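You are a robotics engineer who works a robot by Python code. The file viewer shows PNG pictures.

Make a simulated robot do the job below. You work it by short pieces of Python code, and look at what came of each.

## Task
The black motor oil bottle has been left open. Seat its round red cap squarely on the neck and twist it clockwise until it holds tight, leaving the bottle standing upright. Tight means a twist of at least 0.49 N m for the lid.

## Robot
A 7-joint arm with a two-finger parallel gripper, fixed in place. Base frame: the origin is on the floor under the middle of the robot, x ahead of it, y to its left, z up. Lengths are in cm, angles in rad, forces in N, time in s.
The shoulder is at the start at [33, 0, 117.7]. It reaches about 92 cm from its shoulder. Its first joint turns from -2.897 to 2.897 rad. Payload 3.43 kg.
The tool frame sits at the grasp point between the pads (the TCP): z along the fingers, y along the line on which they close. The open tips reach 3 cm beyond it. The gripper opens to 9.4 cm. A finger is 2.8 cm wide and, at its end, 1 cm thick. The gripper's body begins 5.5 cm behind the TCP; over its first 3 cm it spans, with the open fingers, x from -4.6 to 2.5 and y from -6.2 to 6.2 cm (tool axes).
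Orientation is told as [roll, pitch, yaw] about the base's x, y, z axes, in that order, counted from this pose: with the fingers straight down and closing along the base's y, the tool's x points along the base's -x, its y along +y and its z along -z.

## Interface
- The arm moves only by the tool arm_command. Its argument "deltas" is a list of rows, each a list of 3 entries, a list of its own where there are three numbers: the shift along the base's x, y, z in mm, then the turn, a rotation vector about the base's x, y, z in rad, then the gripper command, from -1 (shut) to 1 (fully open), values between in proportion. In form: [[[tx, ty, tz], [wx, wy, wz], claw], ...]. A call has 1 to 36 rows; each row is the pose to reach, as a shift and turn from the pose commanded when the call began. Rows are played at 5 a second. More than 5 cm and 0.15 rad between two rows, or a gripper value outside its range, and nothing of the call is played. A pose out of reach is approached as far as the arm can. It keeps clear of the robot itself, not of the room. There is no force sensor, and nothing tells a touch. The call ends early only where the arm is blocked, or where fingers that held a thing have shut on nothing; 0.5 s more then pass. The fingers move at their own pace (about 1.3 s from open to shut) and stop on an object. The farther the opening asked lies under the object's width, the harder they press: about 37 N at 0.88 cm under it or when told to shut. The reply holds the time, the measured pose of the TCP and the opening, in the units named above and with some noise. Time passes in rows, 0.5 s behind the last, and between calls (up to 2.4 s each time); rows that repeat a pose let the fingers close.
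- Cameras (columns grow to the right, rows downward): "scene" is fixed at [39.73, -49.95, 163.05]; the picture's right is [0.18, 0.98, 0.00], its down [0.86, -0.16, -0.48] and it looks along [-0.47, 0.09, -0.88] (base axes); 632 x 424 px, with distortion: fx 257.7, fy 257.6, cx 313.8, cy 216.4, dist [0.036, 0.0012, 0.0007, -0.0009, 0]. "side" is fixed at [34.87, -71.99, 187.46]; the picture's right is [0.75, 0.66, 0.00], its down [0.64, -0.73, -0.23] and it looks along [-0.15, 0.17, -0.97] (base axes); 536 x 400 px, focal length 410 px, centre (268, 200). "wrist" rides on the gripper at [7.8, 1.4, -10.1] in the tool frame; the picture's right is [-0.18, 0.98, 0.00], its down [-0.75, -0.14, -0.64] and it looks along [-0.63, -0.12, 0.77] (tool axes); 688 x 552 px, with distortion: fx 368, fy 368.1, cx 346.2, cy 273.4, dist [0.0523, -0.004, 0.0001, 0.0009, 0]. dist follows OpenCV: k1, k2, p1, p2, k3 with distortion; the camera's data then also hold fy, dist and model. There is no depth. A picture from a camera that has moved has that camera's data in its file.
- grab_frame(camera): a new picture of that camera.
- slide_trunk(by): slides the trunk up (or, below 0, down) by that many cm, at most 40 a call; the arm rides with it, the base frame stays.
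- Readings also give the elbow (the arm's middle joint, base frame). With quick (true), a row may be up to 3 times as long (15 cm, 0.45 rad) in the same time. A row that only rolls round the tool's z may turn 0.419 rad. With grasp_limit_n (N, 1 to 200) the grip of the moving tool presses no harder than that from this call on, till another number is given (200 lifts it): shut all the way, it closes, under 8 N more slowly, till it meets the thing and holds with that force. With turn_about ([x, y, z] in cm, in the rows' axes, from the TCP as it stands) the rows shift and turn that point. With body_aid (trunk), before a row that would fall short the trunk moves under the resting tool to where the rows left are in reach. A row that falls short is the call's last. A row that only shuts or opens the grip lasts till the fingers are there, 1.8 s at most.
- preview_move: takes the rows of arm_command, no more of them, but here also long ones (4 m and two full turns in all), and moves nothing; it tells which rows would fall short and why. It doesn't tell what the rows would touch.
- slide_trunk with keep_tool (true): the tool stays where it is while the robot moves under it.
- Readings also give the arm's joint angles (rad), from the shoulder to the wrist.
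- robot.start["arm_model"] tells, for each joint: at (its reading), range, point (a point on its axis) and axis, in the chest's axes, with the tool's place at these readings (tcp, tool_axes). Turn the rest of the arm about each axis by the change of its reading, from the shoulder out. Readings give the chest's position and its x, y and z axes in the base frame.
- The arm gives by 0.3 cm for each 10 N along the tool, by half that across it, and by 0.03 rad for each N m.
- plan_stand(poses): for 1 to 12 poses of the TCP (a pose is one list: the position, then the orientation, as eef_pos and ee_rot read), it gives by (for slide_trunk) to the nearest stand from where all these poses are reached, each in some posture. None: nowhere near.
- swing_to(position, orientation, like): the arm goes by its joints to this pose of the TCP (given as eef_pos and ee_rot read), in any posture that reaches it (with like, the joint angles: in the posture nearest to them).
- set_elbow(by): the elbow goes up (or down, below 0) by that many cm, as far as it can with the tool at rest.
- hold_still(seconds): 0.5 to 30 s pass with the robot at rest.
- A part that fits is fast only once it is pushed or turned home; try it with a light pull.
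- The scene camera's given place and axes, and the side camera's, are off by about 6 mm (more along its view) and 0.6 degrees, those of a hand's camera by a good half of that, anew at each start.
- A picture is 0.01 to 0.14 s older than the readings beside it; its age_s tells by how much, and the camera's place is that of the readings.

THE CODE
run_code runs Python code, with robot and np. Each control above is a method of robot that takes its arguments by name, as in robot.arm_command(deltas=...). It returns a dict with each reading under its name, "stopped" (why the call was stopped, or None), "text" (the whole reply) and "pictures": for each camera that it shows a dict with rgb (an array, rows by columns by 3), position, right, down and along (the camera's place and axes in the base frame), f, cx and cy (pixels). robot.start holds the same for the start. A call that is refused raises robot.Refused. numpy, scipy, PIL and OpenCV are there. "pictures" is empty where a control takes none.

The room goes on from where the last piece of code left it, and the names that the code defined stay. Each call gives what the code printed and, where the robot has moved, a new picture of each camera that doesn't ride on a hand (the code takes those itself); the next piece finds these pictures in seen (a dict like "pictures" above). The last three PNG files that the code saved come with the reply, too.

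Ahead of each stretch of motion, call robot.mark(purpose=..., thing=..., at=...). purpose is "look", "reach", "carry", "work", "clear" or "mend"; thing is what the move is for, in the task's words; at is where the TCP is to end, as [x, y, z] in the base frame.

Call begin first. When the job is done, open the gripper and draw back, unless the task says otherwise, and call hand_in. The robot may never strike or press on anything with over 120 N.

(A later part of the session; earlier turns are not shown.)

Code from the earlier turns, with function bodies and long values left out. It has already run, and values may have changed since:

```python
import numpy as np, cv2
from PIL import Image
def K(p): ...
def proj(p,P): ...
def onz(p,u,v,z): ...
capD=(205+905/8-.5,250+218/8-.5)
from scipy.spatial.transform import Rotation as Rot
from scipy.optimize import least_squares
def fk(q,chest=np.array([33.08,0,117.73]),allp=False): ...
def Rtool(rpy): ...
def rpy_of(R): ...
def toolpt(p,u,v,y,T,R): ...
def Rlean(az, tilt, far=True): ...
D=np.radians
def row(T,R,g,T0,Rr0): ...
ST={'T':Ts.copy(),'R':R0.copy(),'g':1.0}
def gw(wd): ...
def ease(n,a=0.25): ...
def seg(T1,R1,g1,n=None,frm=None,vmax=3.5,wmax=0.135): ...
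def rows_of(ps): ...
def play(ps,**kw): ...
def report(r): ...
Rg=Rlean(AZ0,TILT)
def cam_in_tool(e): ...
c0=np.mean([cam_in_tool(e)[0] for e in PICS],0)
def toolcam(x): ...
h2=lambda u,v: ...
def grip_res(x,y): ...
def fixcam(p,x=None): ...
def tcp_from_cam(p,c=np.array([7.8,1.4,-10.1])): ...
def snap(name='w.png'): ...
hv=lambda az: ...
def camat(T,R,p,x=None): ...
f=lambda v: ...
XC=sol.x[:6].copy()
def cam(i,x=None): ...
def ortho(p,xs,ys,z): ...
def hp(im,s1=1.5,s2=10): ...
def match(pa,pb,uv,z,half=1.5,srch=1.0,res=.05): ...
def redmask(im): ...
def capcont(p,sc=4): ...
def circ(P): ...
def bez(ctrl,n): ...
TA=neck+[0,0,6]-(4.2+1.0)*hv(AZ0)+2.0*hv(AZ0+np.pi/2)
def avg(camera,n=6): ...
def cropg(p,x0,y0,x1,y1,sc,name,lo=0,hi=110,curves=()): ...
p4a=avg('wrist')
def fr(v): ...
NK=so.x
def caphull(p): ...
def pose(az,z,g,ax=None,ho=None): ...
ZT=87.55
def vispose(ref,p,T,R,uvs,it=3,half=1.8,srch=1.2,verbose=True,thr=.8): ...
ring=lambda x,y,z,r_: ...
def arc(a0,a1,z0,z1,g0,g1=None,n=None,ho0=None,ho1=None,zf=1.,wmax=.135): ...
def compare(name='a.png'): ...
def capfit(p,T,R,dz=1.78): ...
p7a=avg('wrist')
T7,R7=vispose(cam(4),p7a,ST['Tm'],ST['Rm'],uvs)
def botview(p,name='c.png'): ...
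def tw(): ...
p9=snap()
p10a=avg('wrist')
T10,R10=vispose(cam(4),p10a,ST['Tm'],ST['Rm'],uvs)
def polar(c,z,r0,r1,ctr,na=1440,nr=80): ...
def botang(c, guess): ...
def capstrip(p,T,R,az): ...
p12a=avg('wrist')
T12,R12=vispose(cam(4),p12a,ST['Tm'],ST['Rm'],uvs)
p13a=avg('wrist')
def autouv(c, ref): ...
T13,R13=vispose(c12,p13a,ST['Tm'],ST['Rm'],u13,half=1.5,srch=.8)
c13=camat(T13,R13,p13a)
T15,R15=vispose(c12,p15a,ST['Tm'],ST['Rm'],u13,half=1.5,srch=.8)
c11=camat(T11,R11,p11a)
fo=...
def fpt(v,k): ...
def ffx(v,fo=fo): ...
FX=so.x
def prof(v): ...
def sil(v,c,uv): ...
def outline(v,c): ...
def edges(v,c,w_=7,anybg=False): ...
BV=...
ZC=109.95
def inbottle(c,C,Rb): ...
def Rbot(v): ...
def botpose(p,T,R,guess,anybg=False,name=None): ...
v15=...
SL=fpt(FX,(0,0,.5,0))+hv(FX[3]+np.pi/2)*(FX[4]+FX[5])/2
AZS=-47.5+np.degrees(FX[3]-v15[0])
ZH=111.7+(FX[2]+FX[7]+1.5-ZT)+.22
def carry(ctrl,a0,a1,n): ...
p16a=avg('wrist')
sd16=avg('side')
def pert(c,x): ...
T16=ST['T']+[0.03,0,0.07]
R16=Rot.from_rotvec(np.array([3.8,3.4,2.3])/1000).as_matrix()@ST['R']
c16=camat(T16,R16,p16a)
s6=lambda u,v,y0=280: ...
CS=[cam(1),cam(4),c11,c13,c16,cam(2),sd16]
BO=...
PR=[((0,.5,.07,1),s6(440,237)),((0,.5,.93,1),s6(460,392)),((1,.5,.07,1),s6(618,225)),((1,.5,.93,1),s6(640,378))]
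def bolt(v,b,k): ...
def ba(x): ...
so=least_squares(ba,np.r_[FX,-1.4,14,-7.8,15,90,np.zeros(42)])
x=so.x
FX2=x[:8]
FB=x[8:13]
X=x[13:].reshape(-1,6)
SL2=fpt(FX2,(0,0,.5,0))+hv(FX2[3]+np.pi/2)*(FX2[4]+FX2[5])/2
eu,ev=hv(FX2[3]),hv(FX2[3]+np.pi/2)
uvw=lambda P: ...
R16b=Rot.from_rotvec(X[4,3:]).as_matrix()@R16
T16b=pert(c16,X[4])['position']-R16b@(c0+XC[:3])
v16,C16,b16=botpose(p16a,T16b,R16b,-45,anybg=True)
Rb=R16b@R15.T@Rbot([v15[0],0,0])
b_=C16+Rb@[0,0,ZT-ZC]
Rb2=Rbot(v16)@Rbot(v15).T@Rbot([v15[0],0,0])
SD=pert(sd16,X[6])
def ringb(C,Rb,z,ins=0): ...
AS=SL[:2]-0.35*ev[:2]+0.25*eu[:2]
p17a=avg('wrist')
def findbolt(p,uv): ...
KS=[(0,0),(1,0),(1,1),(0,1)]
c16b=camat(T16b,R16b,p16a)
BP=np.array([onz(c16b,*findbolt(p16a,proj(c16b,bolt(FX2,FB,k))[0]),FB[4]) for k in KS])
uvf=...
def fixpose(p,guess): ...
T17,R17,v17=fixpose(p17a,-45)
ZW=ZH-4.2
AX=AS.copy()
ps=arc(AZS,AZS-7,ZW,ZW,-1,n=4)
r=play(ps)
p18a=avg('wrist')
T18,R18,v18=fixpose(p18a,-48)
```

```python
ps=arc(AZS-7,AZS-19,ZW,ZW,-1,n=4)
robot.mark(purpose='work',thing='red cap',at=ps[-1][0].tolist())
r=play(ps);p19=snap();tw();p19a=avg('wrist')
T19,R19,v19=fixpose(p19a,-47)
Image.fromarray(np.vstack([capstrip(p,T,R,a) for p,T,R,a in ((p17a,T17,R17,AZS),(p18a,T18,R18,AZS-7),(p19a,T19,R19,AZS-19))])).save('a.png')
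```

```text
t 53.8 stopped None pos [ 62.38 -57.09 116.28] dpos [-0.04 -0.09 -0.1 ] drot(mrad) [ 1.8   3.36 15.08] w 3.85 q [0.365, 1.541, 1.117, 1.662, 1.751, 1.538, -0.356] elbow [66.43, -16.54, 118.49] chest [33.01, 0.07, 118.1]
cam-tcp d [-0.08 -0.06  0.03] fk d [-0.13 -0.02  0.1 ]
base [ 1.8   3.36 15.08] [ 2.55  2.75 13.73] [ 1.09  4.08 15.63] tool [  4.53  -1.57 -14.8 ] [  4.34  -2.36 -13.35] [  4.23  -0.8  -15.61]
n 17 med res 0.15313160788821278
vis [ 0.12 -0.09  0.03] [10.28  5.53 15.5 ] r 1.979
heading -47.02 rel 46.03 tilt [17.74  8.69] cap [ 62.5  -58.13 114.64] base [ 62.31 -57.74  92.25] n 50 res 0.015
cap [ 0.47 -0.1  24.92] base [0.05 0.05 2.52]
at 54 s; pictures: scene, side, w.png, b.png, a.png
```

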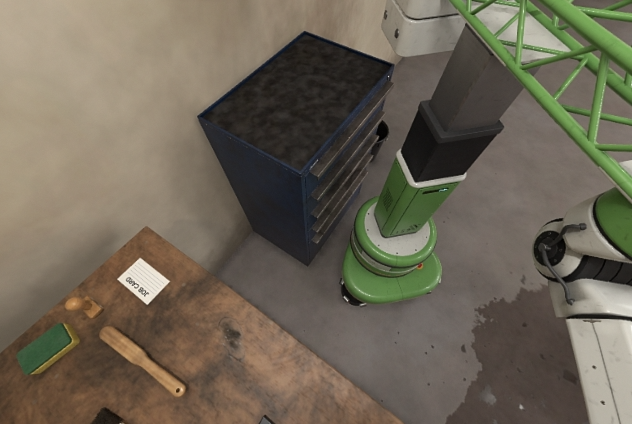

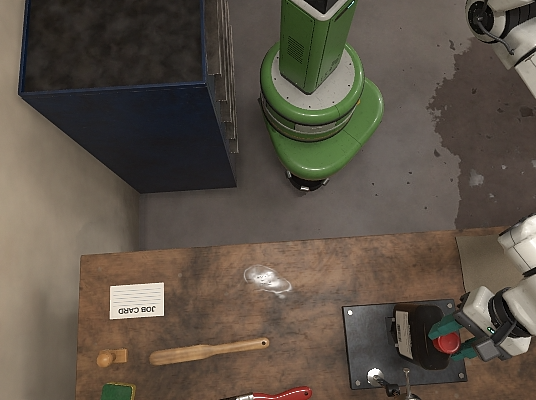

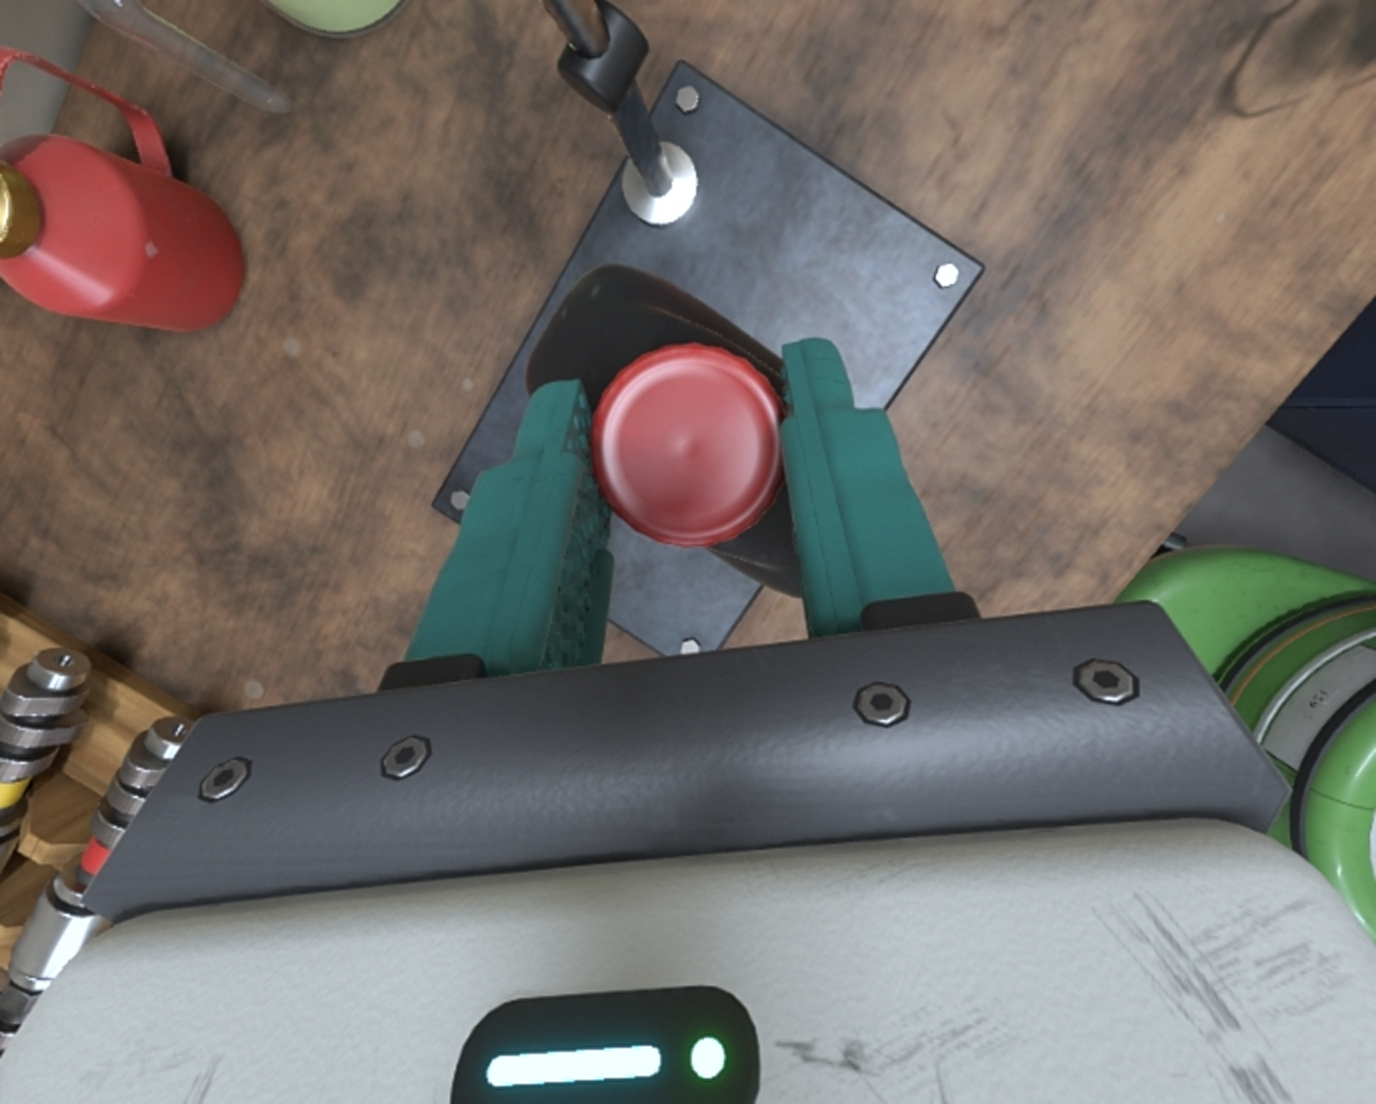

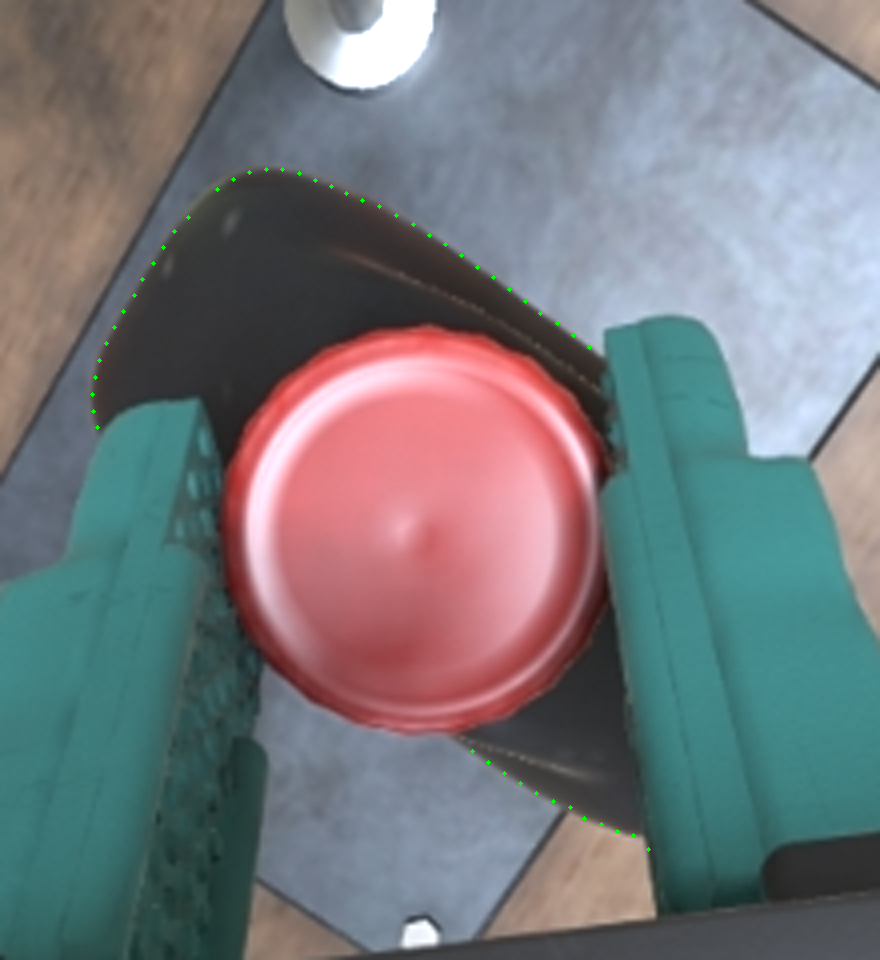

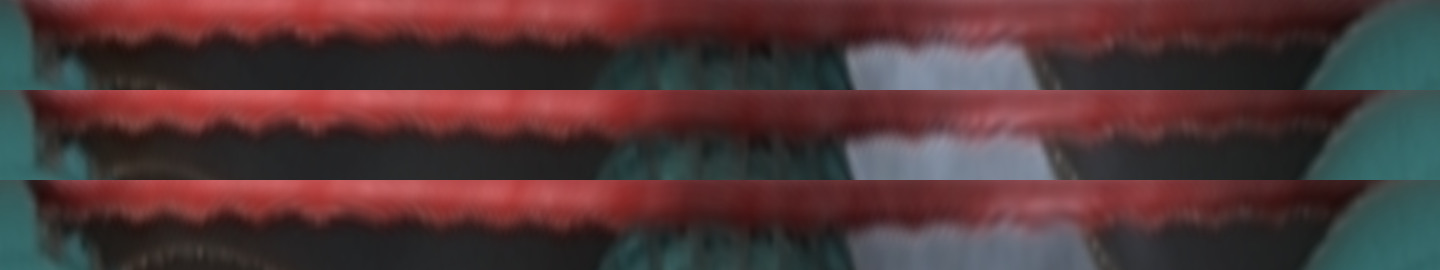

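```python
ps=arc(AZS-19,AZS-28,ZW,ZW,-1,n=5)
robot.mark(purpose='work',thing='red cap',at=ps[-1][0].tolist())
r=play(ps);p20=snap();tw();p20a=avg('wrist')
PW=np.array([onz(c16b,*uv,ZT) for uv in [(60,110),(100,130),(140,130),(120,180),(170,170),(200,110),(220,60),(260,40),(300,40),(250,90),(160,230),(470,60),(520,60),(570,60),(500,110),(560,120),(540,180),(590,190),(530,240),(480,25),(540,25),(200,150)]])
def setuv(p):
    q=proj(camat(ST['T'],ST['Rm'],p),PW);return [tuple(x) for x in q if 22<x[0]<666 and 22<x[1]<300 and not(175<x[0]<480 and x[1]>200)]
uvf=setuv(p20a)
T20,R20,v20=fixpose(p20a,-47)
Image.fromarray(np.vstack([capstrip(p,T,R,a) for p,T,R,a in ((p17a,T17,R17,AZS),(p19a,T19,R19,AZS-19),(p20a,T20,R20,AZS-28))])).save('a.png')
```

```text
t 55.4 stopped None pos [ 62.46 -57.15 116.39] dpos [-0.13 -0.13  0.01] drot(mrad) [ 4.49 -1.   12.16] w 3.83 q [0.377, 1.539, 1.075, 1.602, 1.681, 1.553, -0.161] elbow [66.4, -17.07, 117.87] chest [33.07, 0.04, 117.46]
cam-tcp d [-0.03  0.03 -0.05] fk d [-0.01 -0.05  0.06]
base [ 4.49 -1.   12.16] [ 2.28 -0.11 13.96] [ 4.13 -0.82 13.52] tool [  6.06  -4.6  -10.54] [  6.62  -2.25 -12.29] [  6.65  -4.21 -11.77]
n 13 med res 0.009760644176054711
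vis [0.07 0.1  0.03] [ 4.06  0.99 15.15] r 1.975
heading -46.86 rel 55.22 tilt [11.19  9.28] cap [ 62.47 -57.95 114.65] base [ 62.26 -57.7   92.25] n 60 res 0.013
cap [ 0.32  0.   24.92] base [-0.01  0.04  2.52]
at 55 s; pictures: scene, side, w.png, b.png, a.png
```

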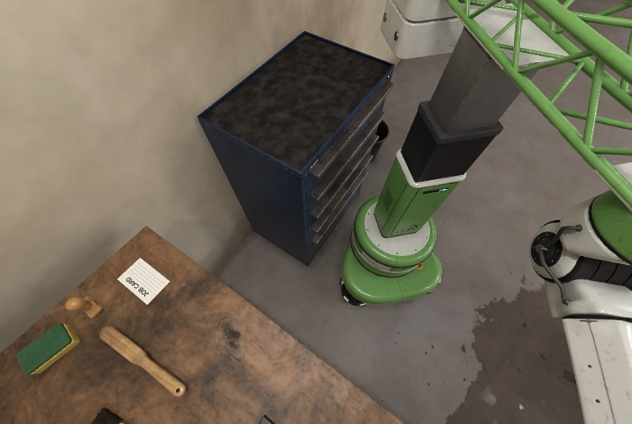

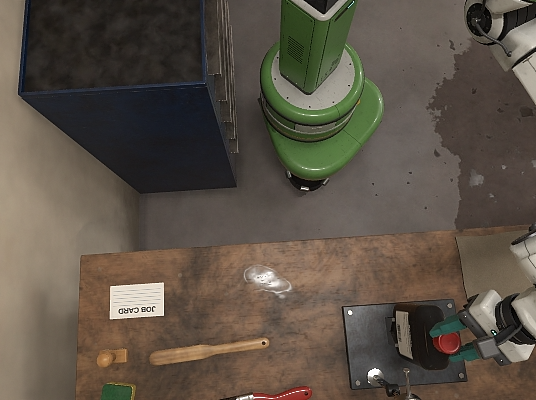

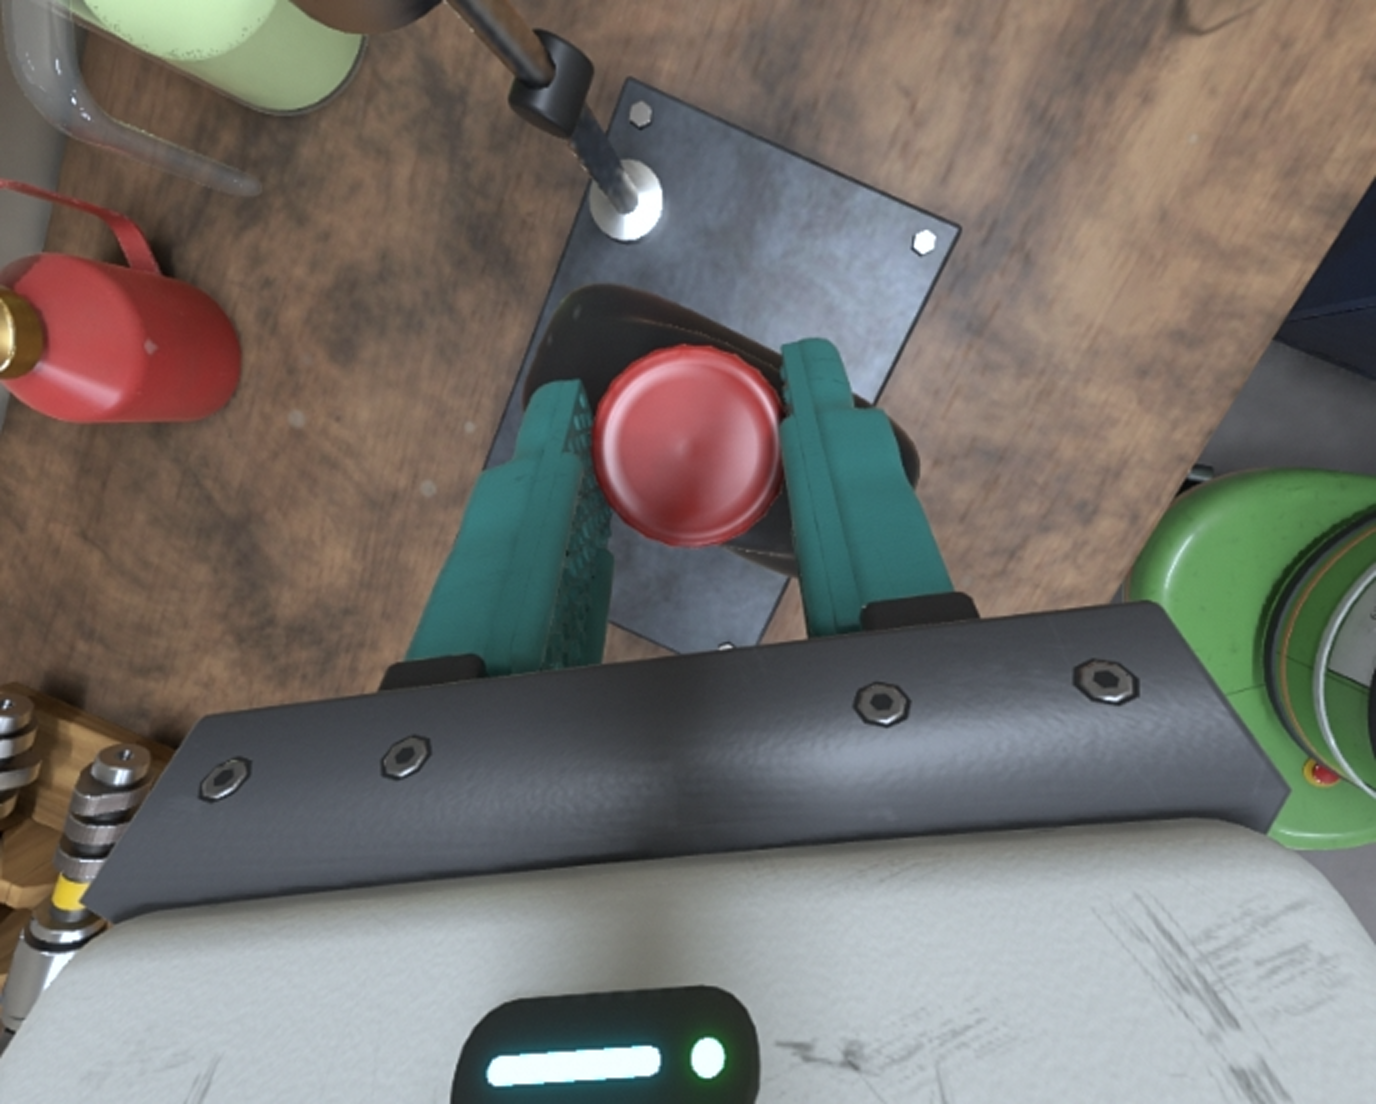

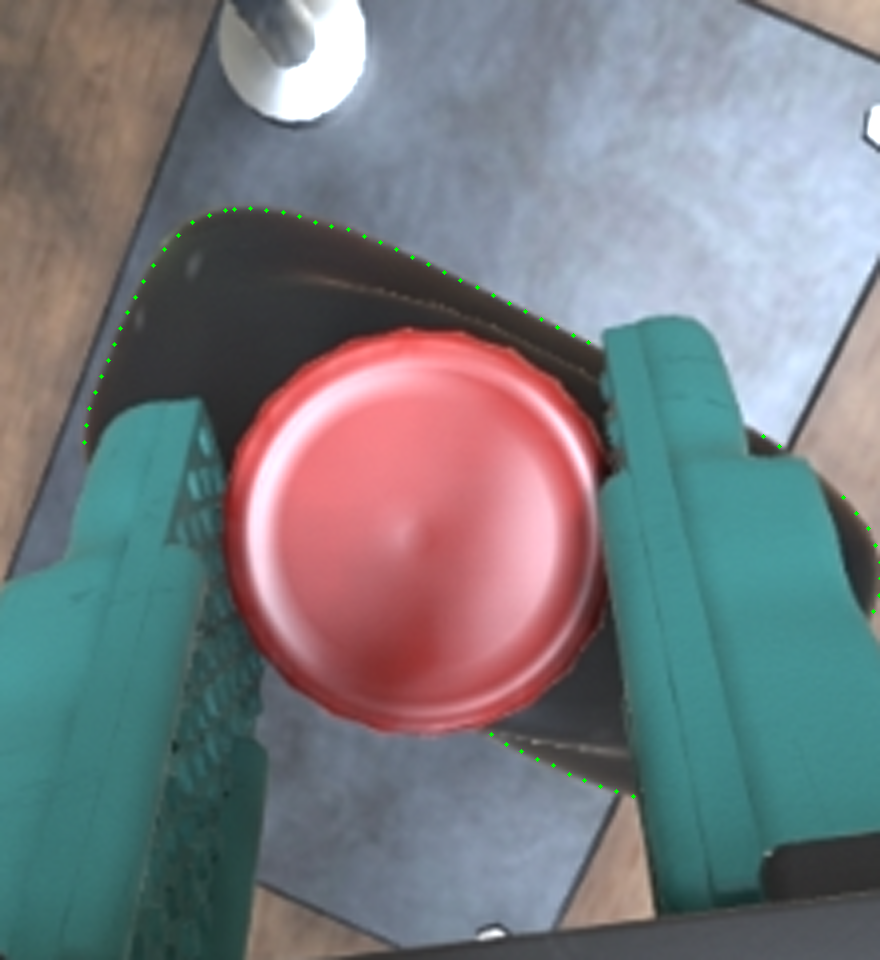

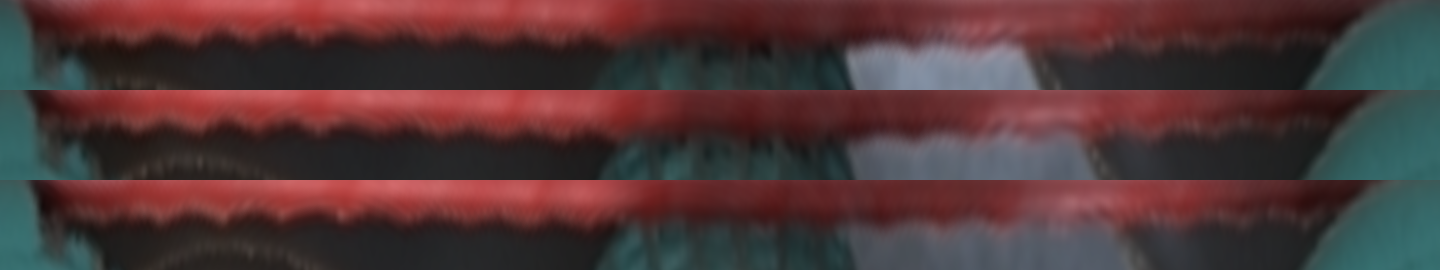

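```python
def ribphase(p,T,R):
    az=np.degrees(np.arctan2(R[1,1],R[0,1]))+90
    c=camat(T,R,p);ctr=capfit(p,T,R)[0];pol=polar(c,T[2]-1.78,1.85,2.1,ctr,na=1440,nr=60).astype(float)
    red=np.clip((pol[...,0]-pol[...,1])/ (pol[:8,:,0]-pol[:8,:,1]).mean(0).clip(20),0,1).sum(0)
    from scipy.ndimage import gaussian_filter1d as gf
    red=red-gf(red,40,mode='wrap');a=(np.arange(1440)/4-az+180)%360-180;m=(abs(a)<50)|(abs(a)>130)
    zs={n:(red[m]*np.exp(1j*n*D(a[m]))).mean() for n in (18,20,22,24)}
    return {n:(round(abs(z),2),round(np.degrees(np.angle(z))/n,2)) for n,z in zs.items()}
ps=arc(AZS-28,AZS-29.2,ZW,ZW,-1,n=2)
robot.mark(purpose='work',thing='red cap',at=ps[-1][0].tolist())
r=play(ps);p21=snap();tw();p21a=avg('wrist');uvf=setuv(p21a)
T21,R21,v21=fixpose(p21a,-47)
for n,a in dict(p10=(p10a,T10,R10),p12=(p12a,T12,R12),p13=(p13a,T13,R13),p17=(p17a,T17,R17),p18=(p18a,T18,R18),p19=(p19a,T19,R19),p20=(p20a,T20,R20),p21=(p21a,T21,R21)).items(): print(n,{k:tuple(map(float,v)) for k,v in ribphase(*a).items()})
Image.fromarray(np.vstack([capstrip(p,T,R,a) for p,T,R,a in ((p19a,T19,R19,AZS-19),(p20a,T20,R20,AZS-28),(p21a,T21,R21,AZS-29.2))])).save('w.png')
```

```text
t 56.1 stopped None pos [ 62.5  -57.08 116.42] dpos [-0.12 -0.06  0.04] drot(mrad) [ 6.26  2.05 15.11] w 3.83 q [0.379, 1.541, 1.072, 1.592, 1.667, 1.555, -0.136] elbow [66.4, -17.07, 117.87] chest [33.07, 0.05, 117.48]
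cam-tcp d [-0.06 -0.11  0.01] fk d [-0.06 -0.04  0.12]
base [ 6.26  2.05 15.11] [ 4.48  1.86 13.55] [ 2.89  2.7  14.6 ] tool [  4.51  -5.57 -14.85] [  4.26  -3.89 -13.18] [  4.42  -2.14 -14.3 ]
n 13 med res 0.011845385221747051
vis [0.07 0.1  0.03] [ 5.34  3.44 18.29] r 1.975
heading -46.94 rel 56.15 tilt [11.69 10.68] cap [ 62.48 -57.95 114.65] base [ 62.24 -57.69  92.26] n 60 res 0.014
cap [ 0.32  0.01 24.92] base [-0.03  0.03  2.53]
p10 {18: (0.28, -6.5), 20: (0.23, -5.57), 22: (0.55, 3.06), 24: (1.1, 2.86)}
p12 {18: (0.08, -4.25), 20: (0.25, -2.17), 22: (0.53, 2.26), 24: (0.97, 2.98)}
p13 {18: (0.24, -8.64), 20: (0.13, -8.11), 22: (0.65, 3.01), 24: (1.11, 2.82)}
p17 {18: (0.26, -7.3), 20: (0.23, -7.31), 22: (0.61, 3.57), 24: (1.17, 3.07)}
p18 {18: (0.39, -5.61), 20: (0.31, -5.74), 22: (0.53, 3.22), 24: (1.06, 2.95)}
p19 {18: (0.17, -6.62), 20: (0.09, -6.27), 22: (0.67, 2.9), 24: (1.13, 2.82)}
p20 {18: (0.26, 2.79), 20: (0.12, 0.79), 22: (0.65, -5.17), 24: (1.08, -5.01)}
p21 {18: (0.17, 4.73), 20: (0.04, 2.82), 22: (0.7, -4.21), 24: (1.12, -4.1)}
at 56 s; pictures: scene, side, b.png, w.png
```

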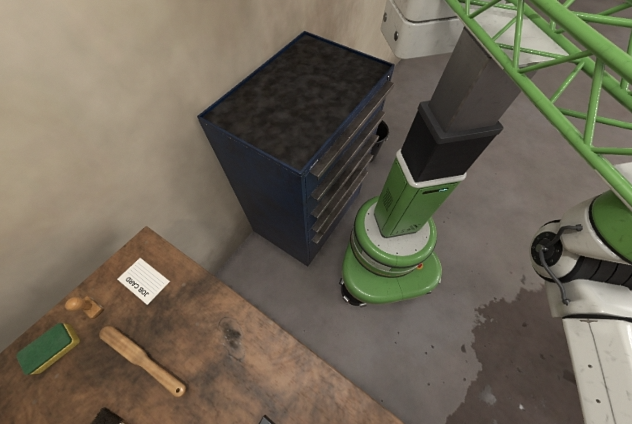

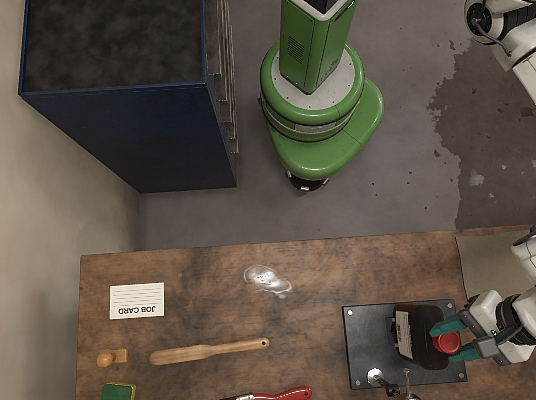

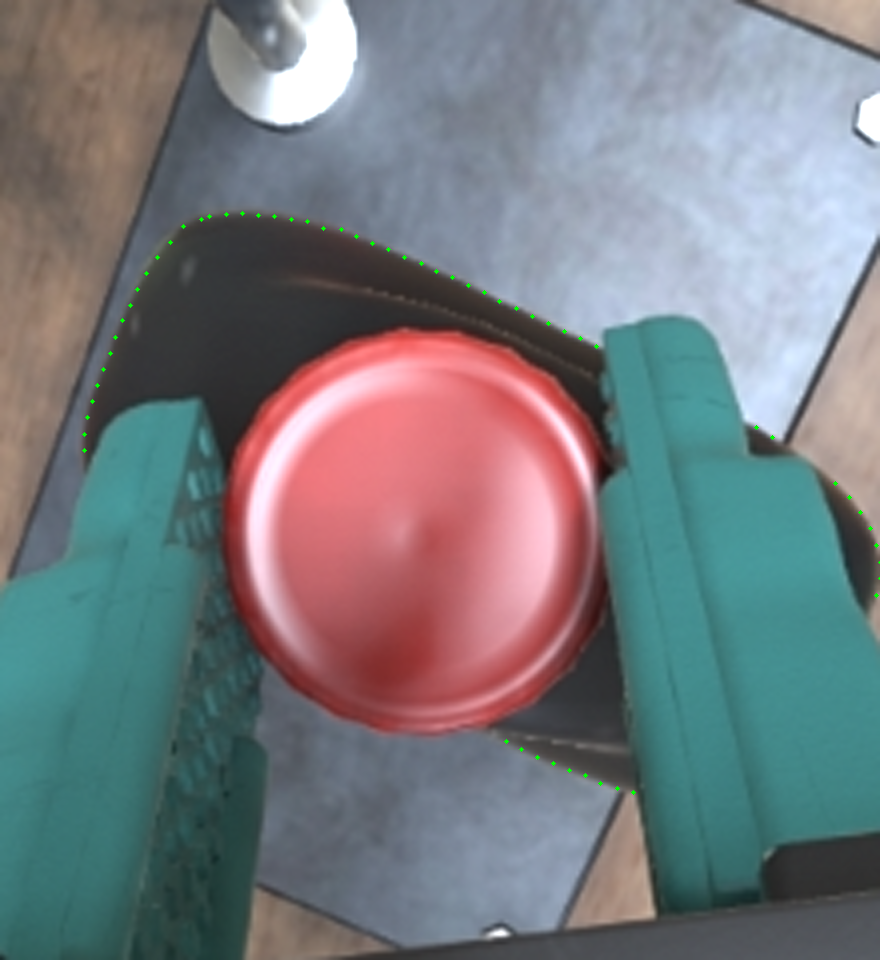

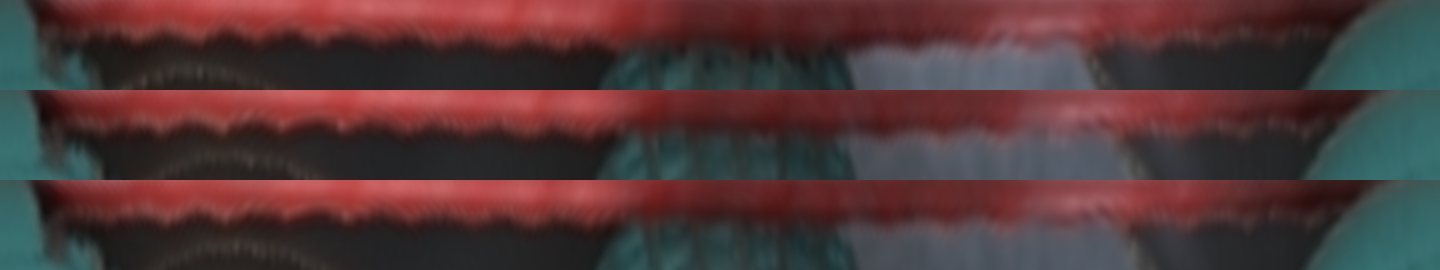

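```python
ps=arc(AZS-29.2,AZS-38.5,ZW,ZW,-1,n=5)
robot.mark(purpose='work',thing='red cap',at=ps[-1][0].tolist())
r=play(ps);p22=snap();tw();p22a=avg('wrist');uvf=setuv(p22a)
T22,R22,v22=fixpose(p22a,-47)
for n,a in dict(p4=(p4a,TA,Rg),p7=(p7a,T7,R7),p21=(p21a,T21,R21),p22=(p22a,T22,R22)).items(): print(n,ribphase(*a)[24])
Image.fromarray(np.vstack([np.hstack([cropg(x,262,180,312,240,4,None,hi=200) for x in (p4a,p9,p17a,p19a,p21a,p22a)]),np.hstack([cropg(x,380,160,430,220,4,None,hi=200) for x in (p4a,p9,p17a,p19a,p21a,p22a)])])).save('a.png')
```

```text
t 58.1 stopped None pos [ 62.6  -57.15 116.47] dpos [-0.19 -0.07  0.09] drot(mrad) [-5.64  0.57 -1.58] w 3.88 q [0.391, 1.539, 1.045, 1.525, 1.59, 1.564, 0.08] elbow [65.97, -17.33, 118.03] chest [33.07, 0.03, 117.48]
cam-tcp d [-0.06  0.01  0.09] fk d [-0.09 -0.09  0.15]
base [-5.64  0.57 -1.58] [-8.12  1.24 -1.63] [-8.03  1.37 -0.94] tool [0.7  5.4  2.23] [1.   7.94 2.45] [1.21 7.92 1.78]
n 6 med res 0.016167147334243737
vis [0.05 0.08 0.06] [-7.45  2.5   0.74] r 1.978
heading -46.73 rel 66.67 tilt [8.7  8.07] cap [ 62.48 -57.91 114.68] base [ 62.3  -57.72  92.28] n 55 res 0.015
cap [ 0.29  0.04 24.95] base [0.03 0.05 2.55]
p4 (np.float64(0.86), np.float64(3.86))
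p7 (np.float64(1.06), np.float64(3.58))
p21 (np.float64(1.12), np.float64(-4.1))
p22 (np.float64(1.06), np.float64(6.04))
at 58 s; pictures: scene, side, w.png, b.png, a.png
```

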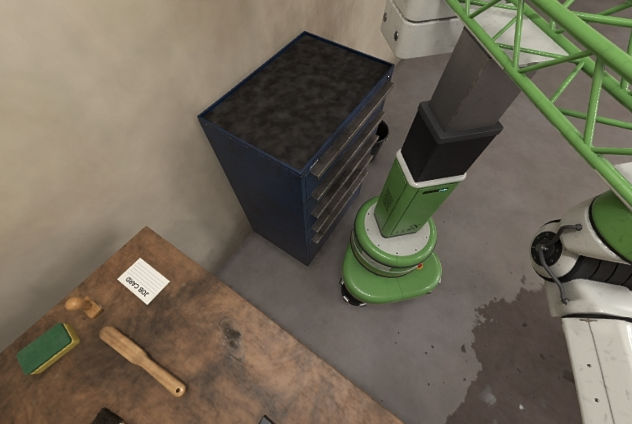

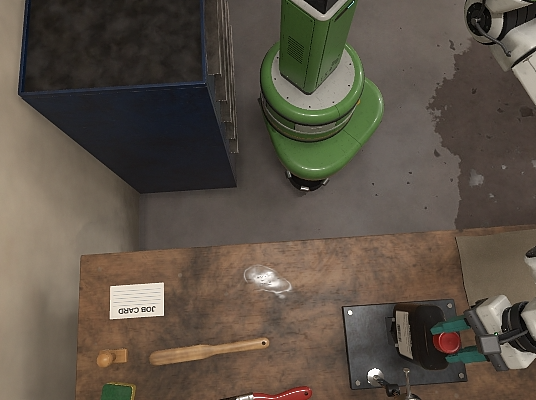

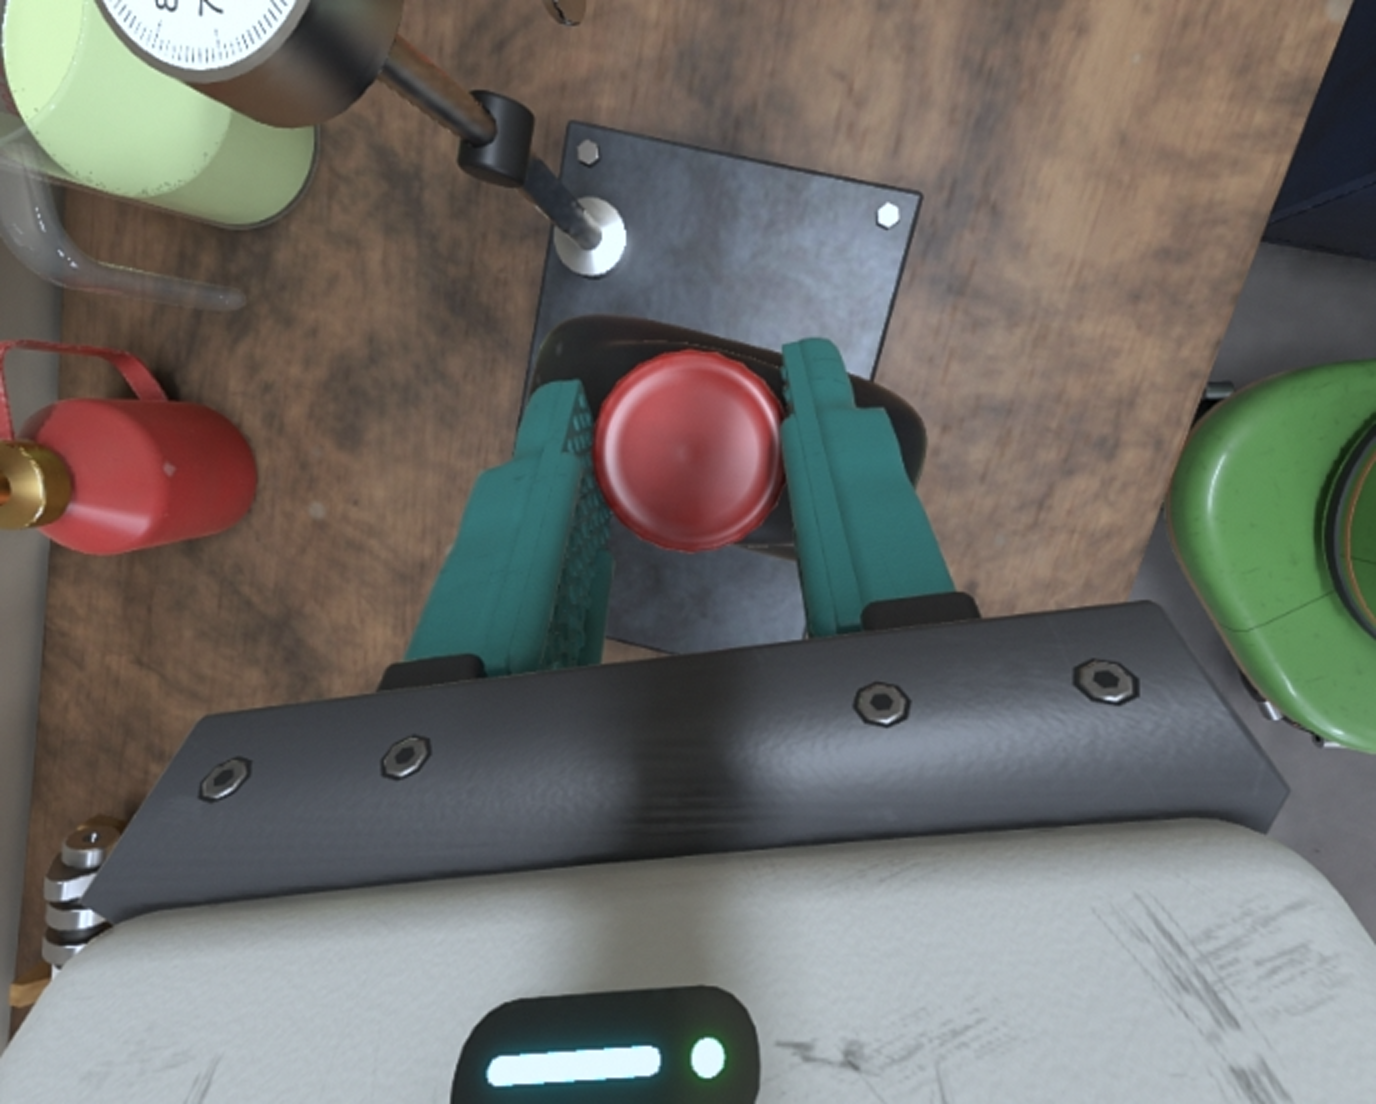

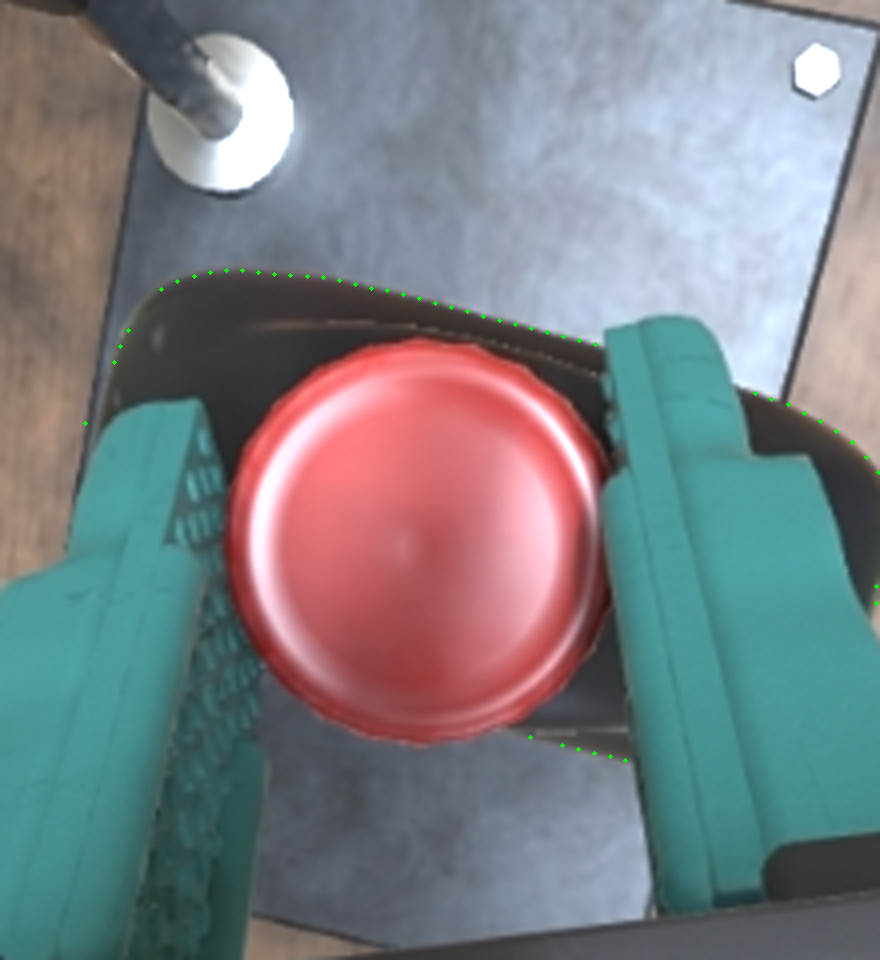

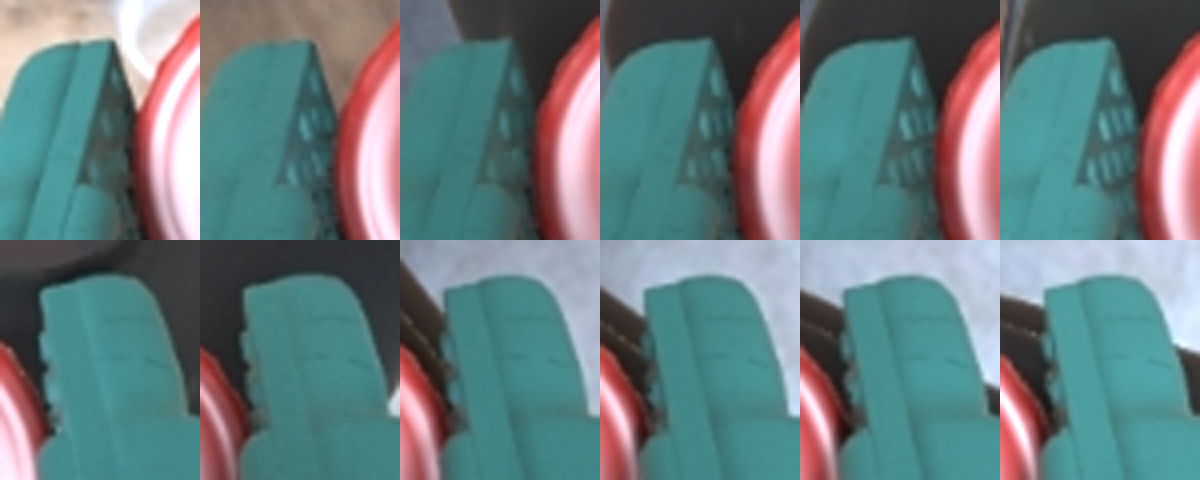

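```python
ps=arc(AZS-38.5,AZS-39.9,ZW,ZW,-1,n=4)
robot.mark(purpose='work',thing='red cap',at=ps[-1][0].tolist())
r=play(ps);p23=snap();tw();p23a=avg('wrist')
c16old=c16b;c16b=camat(T22,R22,p22a)
uvf=[(170,180),(200,140),(160,230),(200,200),(120,185),(230,160),(330,30),(400,35),(470,40),(540,40),(600,50),(500,100),(570,110),(510,170),(560,190),(520,250),(130,300),(70,310)]
T23,R23,v23=fixpose(p23a,-47);print(ribphase(p23a,T23,R23)[24])
```

```text
t 59.1 stopped None pos [ 62.65 -57.12 116.47] dpos [-0.16 -0.03  0.09] drot(mrad) [-0.91  1.37  6.35] w 3.88 q [0.396, 1.543, 1.042, 1.51, 1.578, 1.573, 0.105] elbow [65.86, -17.03, 118.24] chest [33.07, 0.05, 117.48]
cam-tcp d [-0.06  0.02  0.01] fk d [-0.09 -0.05  0.22]
base [-0.91  1.37  6.35] [-2.68  0.98  3.16] [-3.52  2.43  2.34] tool [ 2.43  1.4  -5.93] [ 1.78  2.85 -2.62] [ 0.54  4.22 -2.39]
n 18 med res 0.028401350986939633
vis [0.09 0.14 0.07] [-1.5   3.33  4.41] r 1.972
heading -46.80 rel 67.79 tilt [ 7.55 10.54] cap [ 62.52 -57.86 114.68] base [ 62.29 -57.69  92.29] n 57 res 0.018
cap [ 0.28  0.11 24.96] base [-0.    0.06  2.56]
(np.float64(0.94), np.float64(7.43))
at 59 s; pictures: scene, side, w.png, b.png
```

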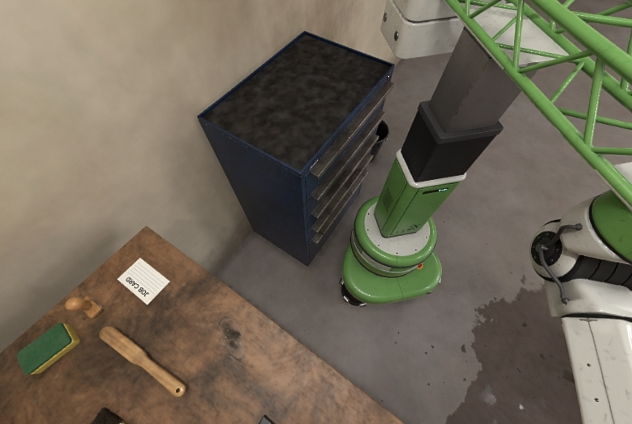

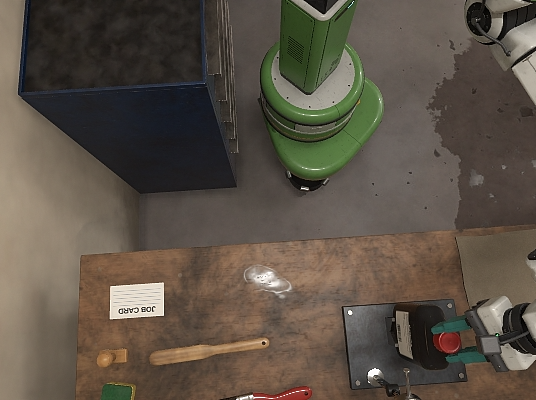

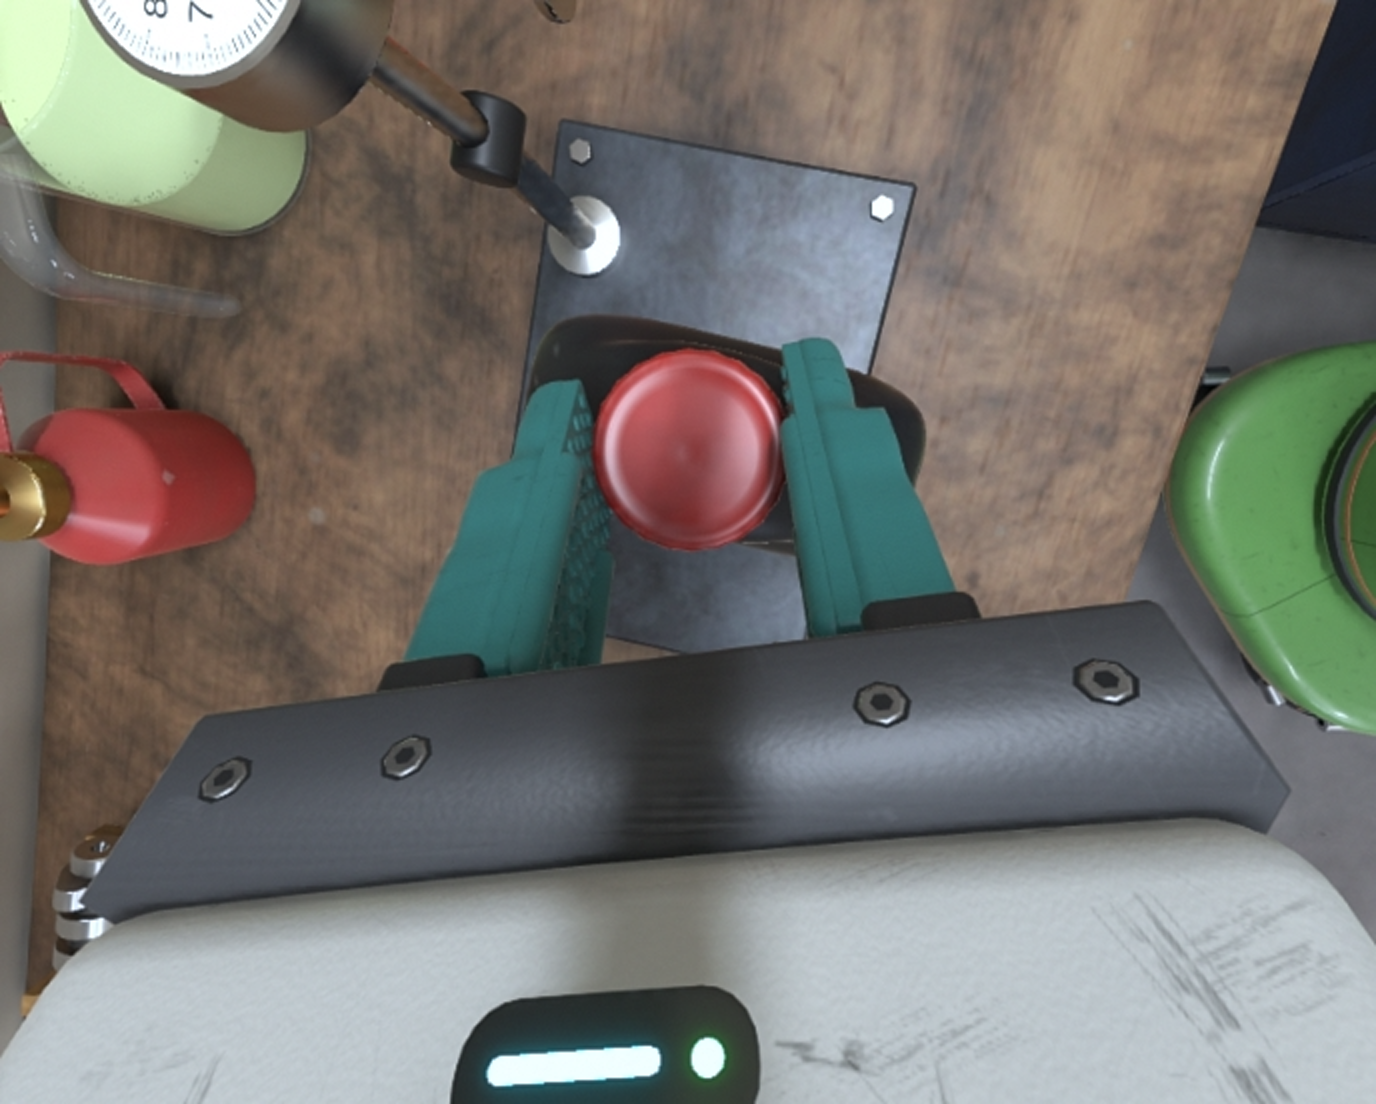

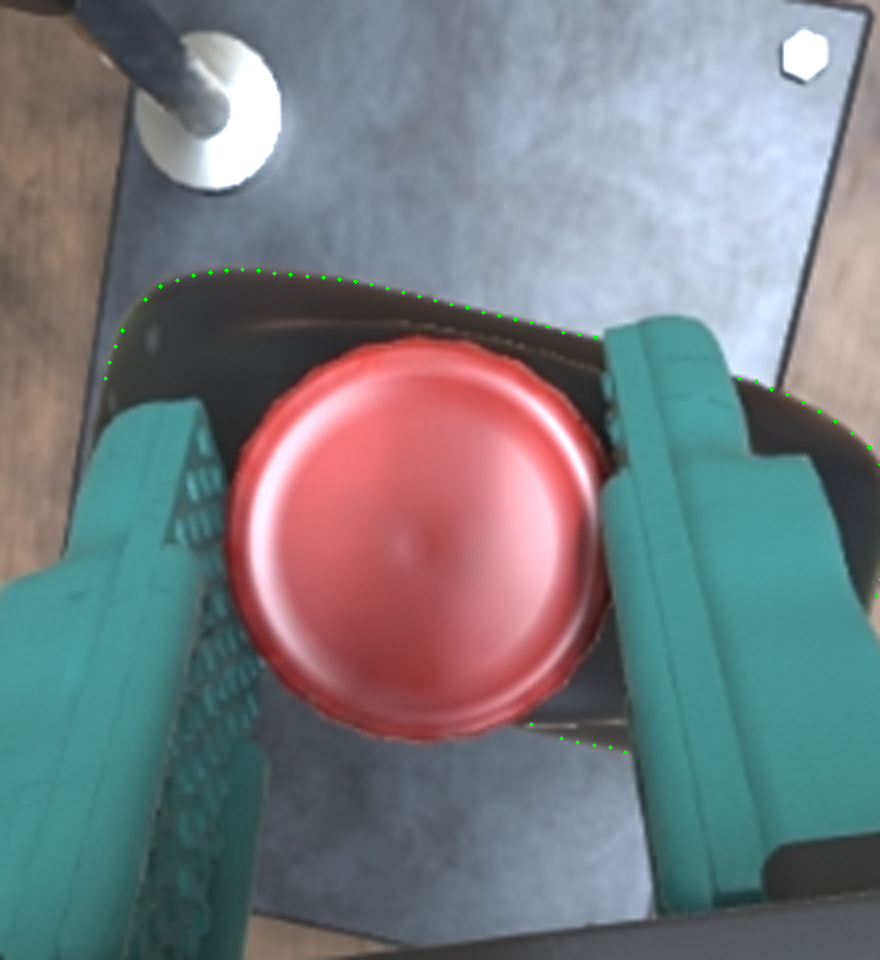

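```python
ps=arc(AZS-39.9,AZS-37.9,ZW,ZW,-1,n=3)
robot.mark(purpose='work',thing='motor oil bottle',at=ps[-1][0].tolist())
r=play(ps);p24=snap();tw();p24a=avg('wrist')
T24,R24,v24=fixpose(p24a,-46);print(ribphase(p24a,T24,R24)[24]);print(r['text'])
sd24=avg('side');cropg(sd24,375,290,485,385,10,'a.png',hi=160);
```

```text
t 59.9 stopped None pos [ 62.56 -57.11 116.47] dpos [-0.22 -0.04  0.09] drot(mrad) [ -2.46  -4.59 -28.05] w 3.88 q [0.393, 1.543, 1.045, 1.52, 1.585, 1.569, 0.096] elbow [65.96, -17.09, 117.97] chest [33.07, 0.04, 117.48]
cam-tcp d [-0.08 -0.06  0.  ] fk d [-0.1  -0.06  0.24]
base [ -2.46  -4.59 -28.05] [ -5.78  -5.13 -26.31] [ -4.94  -5.67 -27.32] tool [-9.53  0.48 26.89] [-7.12  3.34 26.27] [-7.47  2.35 27.24]
n 18 med res 0.02628105383692514
vis [0.03 0.17 0.06] [ -4.8   -2.32 -26.31] r 1.972
heading -46.69 rel 67.66 tilt [4.98 6.31] cap [ 62.44 -57.82 114.67] base [ 62.3  -57.71  92.28] n 56 res 0.014
cap [ 0.2   0.08 24.95] base [0.02 0.06 2.55]
(np.float64(0.95), np.float64(-7.46))
time_s: 59.9
eef_pos: [62.56, -57.11, 116.47]
ee_rot: [-0.006, 0.524, 1.141]
gripper_width: 3.88
joint angles: [0.393, 1.543, 1.045, 1.52, 1.585, 1.569, 0.096]
elbow: [65.96, -17.09, 117.97]
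joints allow a turn about the tool's z of: [2.793, -2.967]
trunk travel left (down, up): [-37.2, 23.8]
chest position: [33.07, 0.04, 117.48]
chest axes: [[1.0, -0.0001, -0.0003], [0.0001, 1.0, 0.0002], [0.0003, -0.0002, 1.0]]
at 60 s; pictures: scene, side, w.png, b.png, a.png
```

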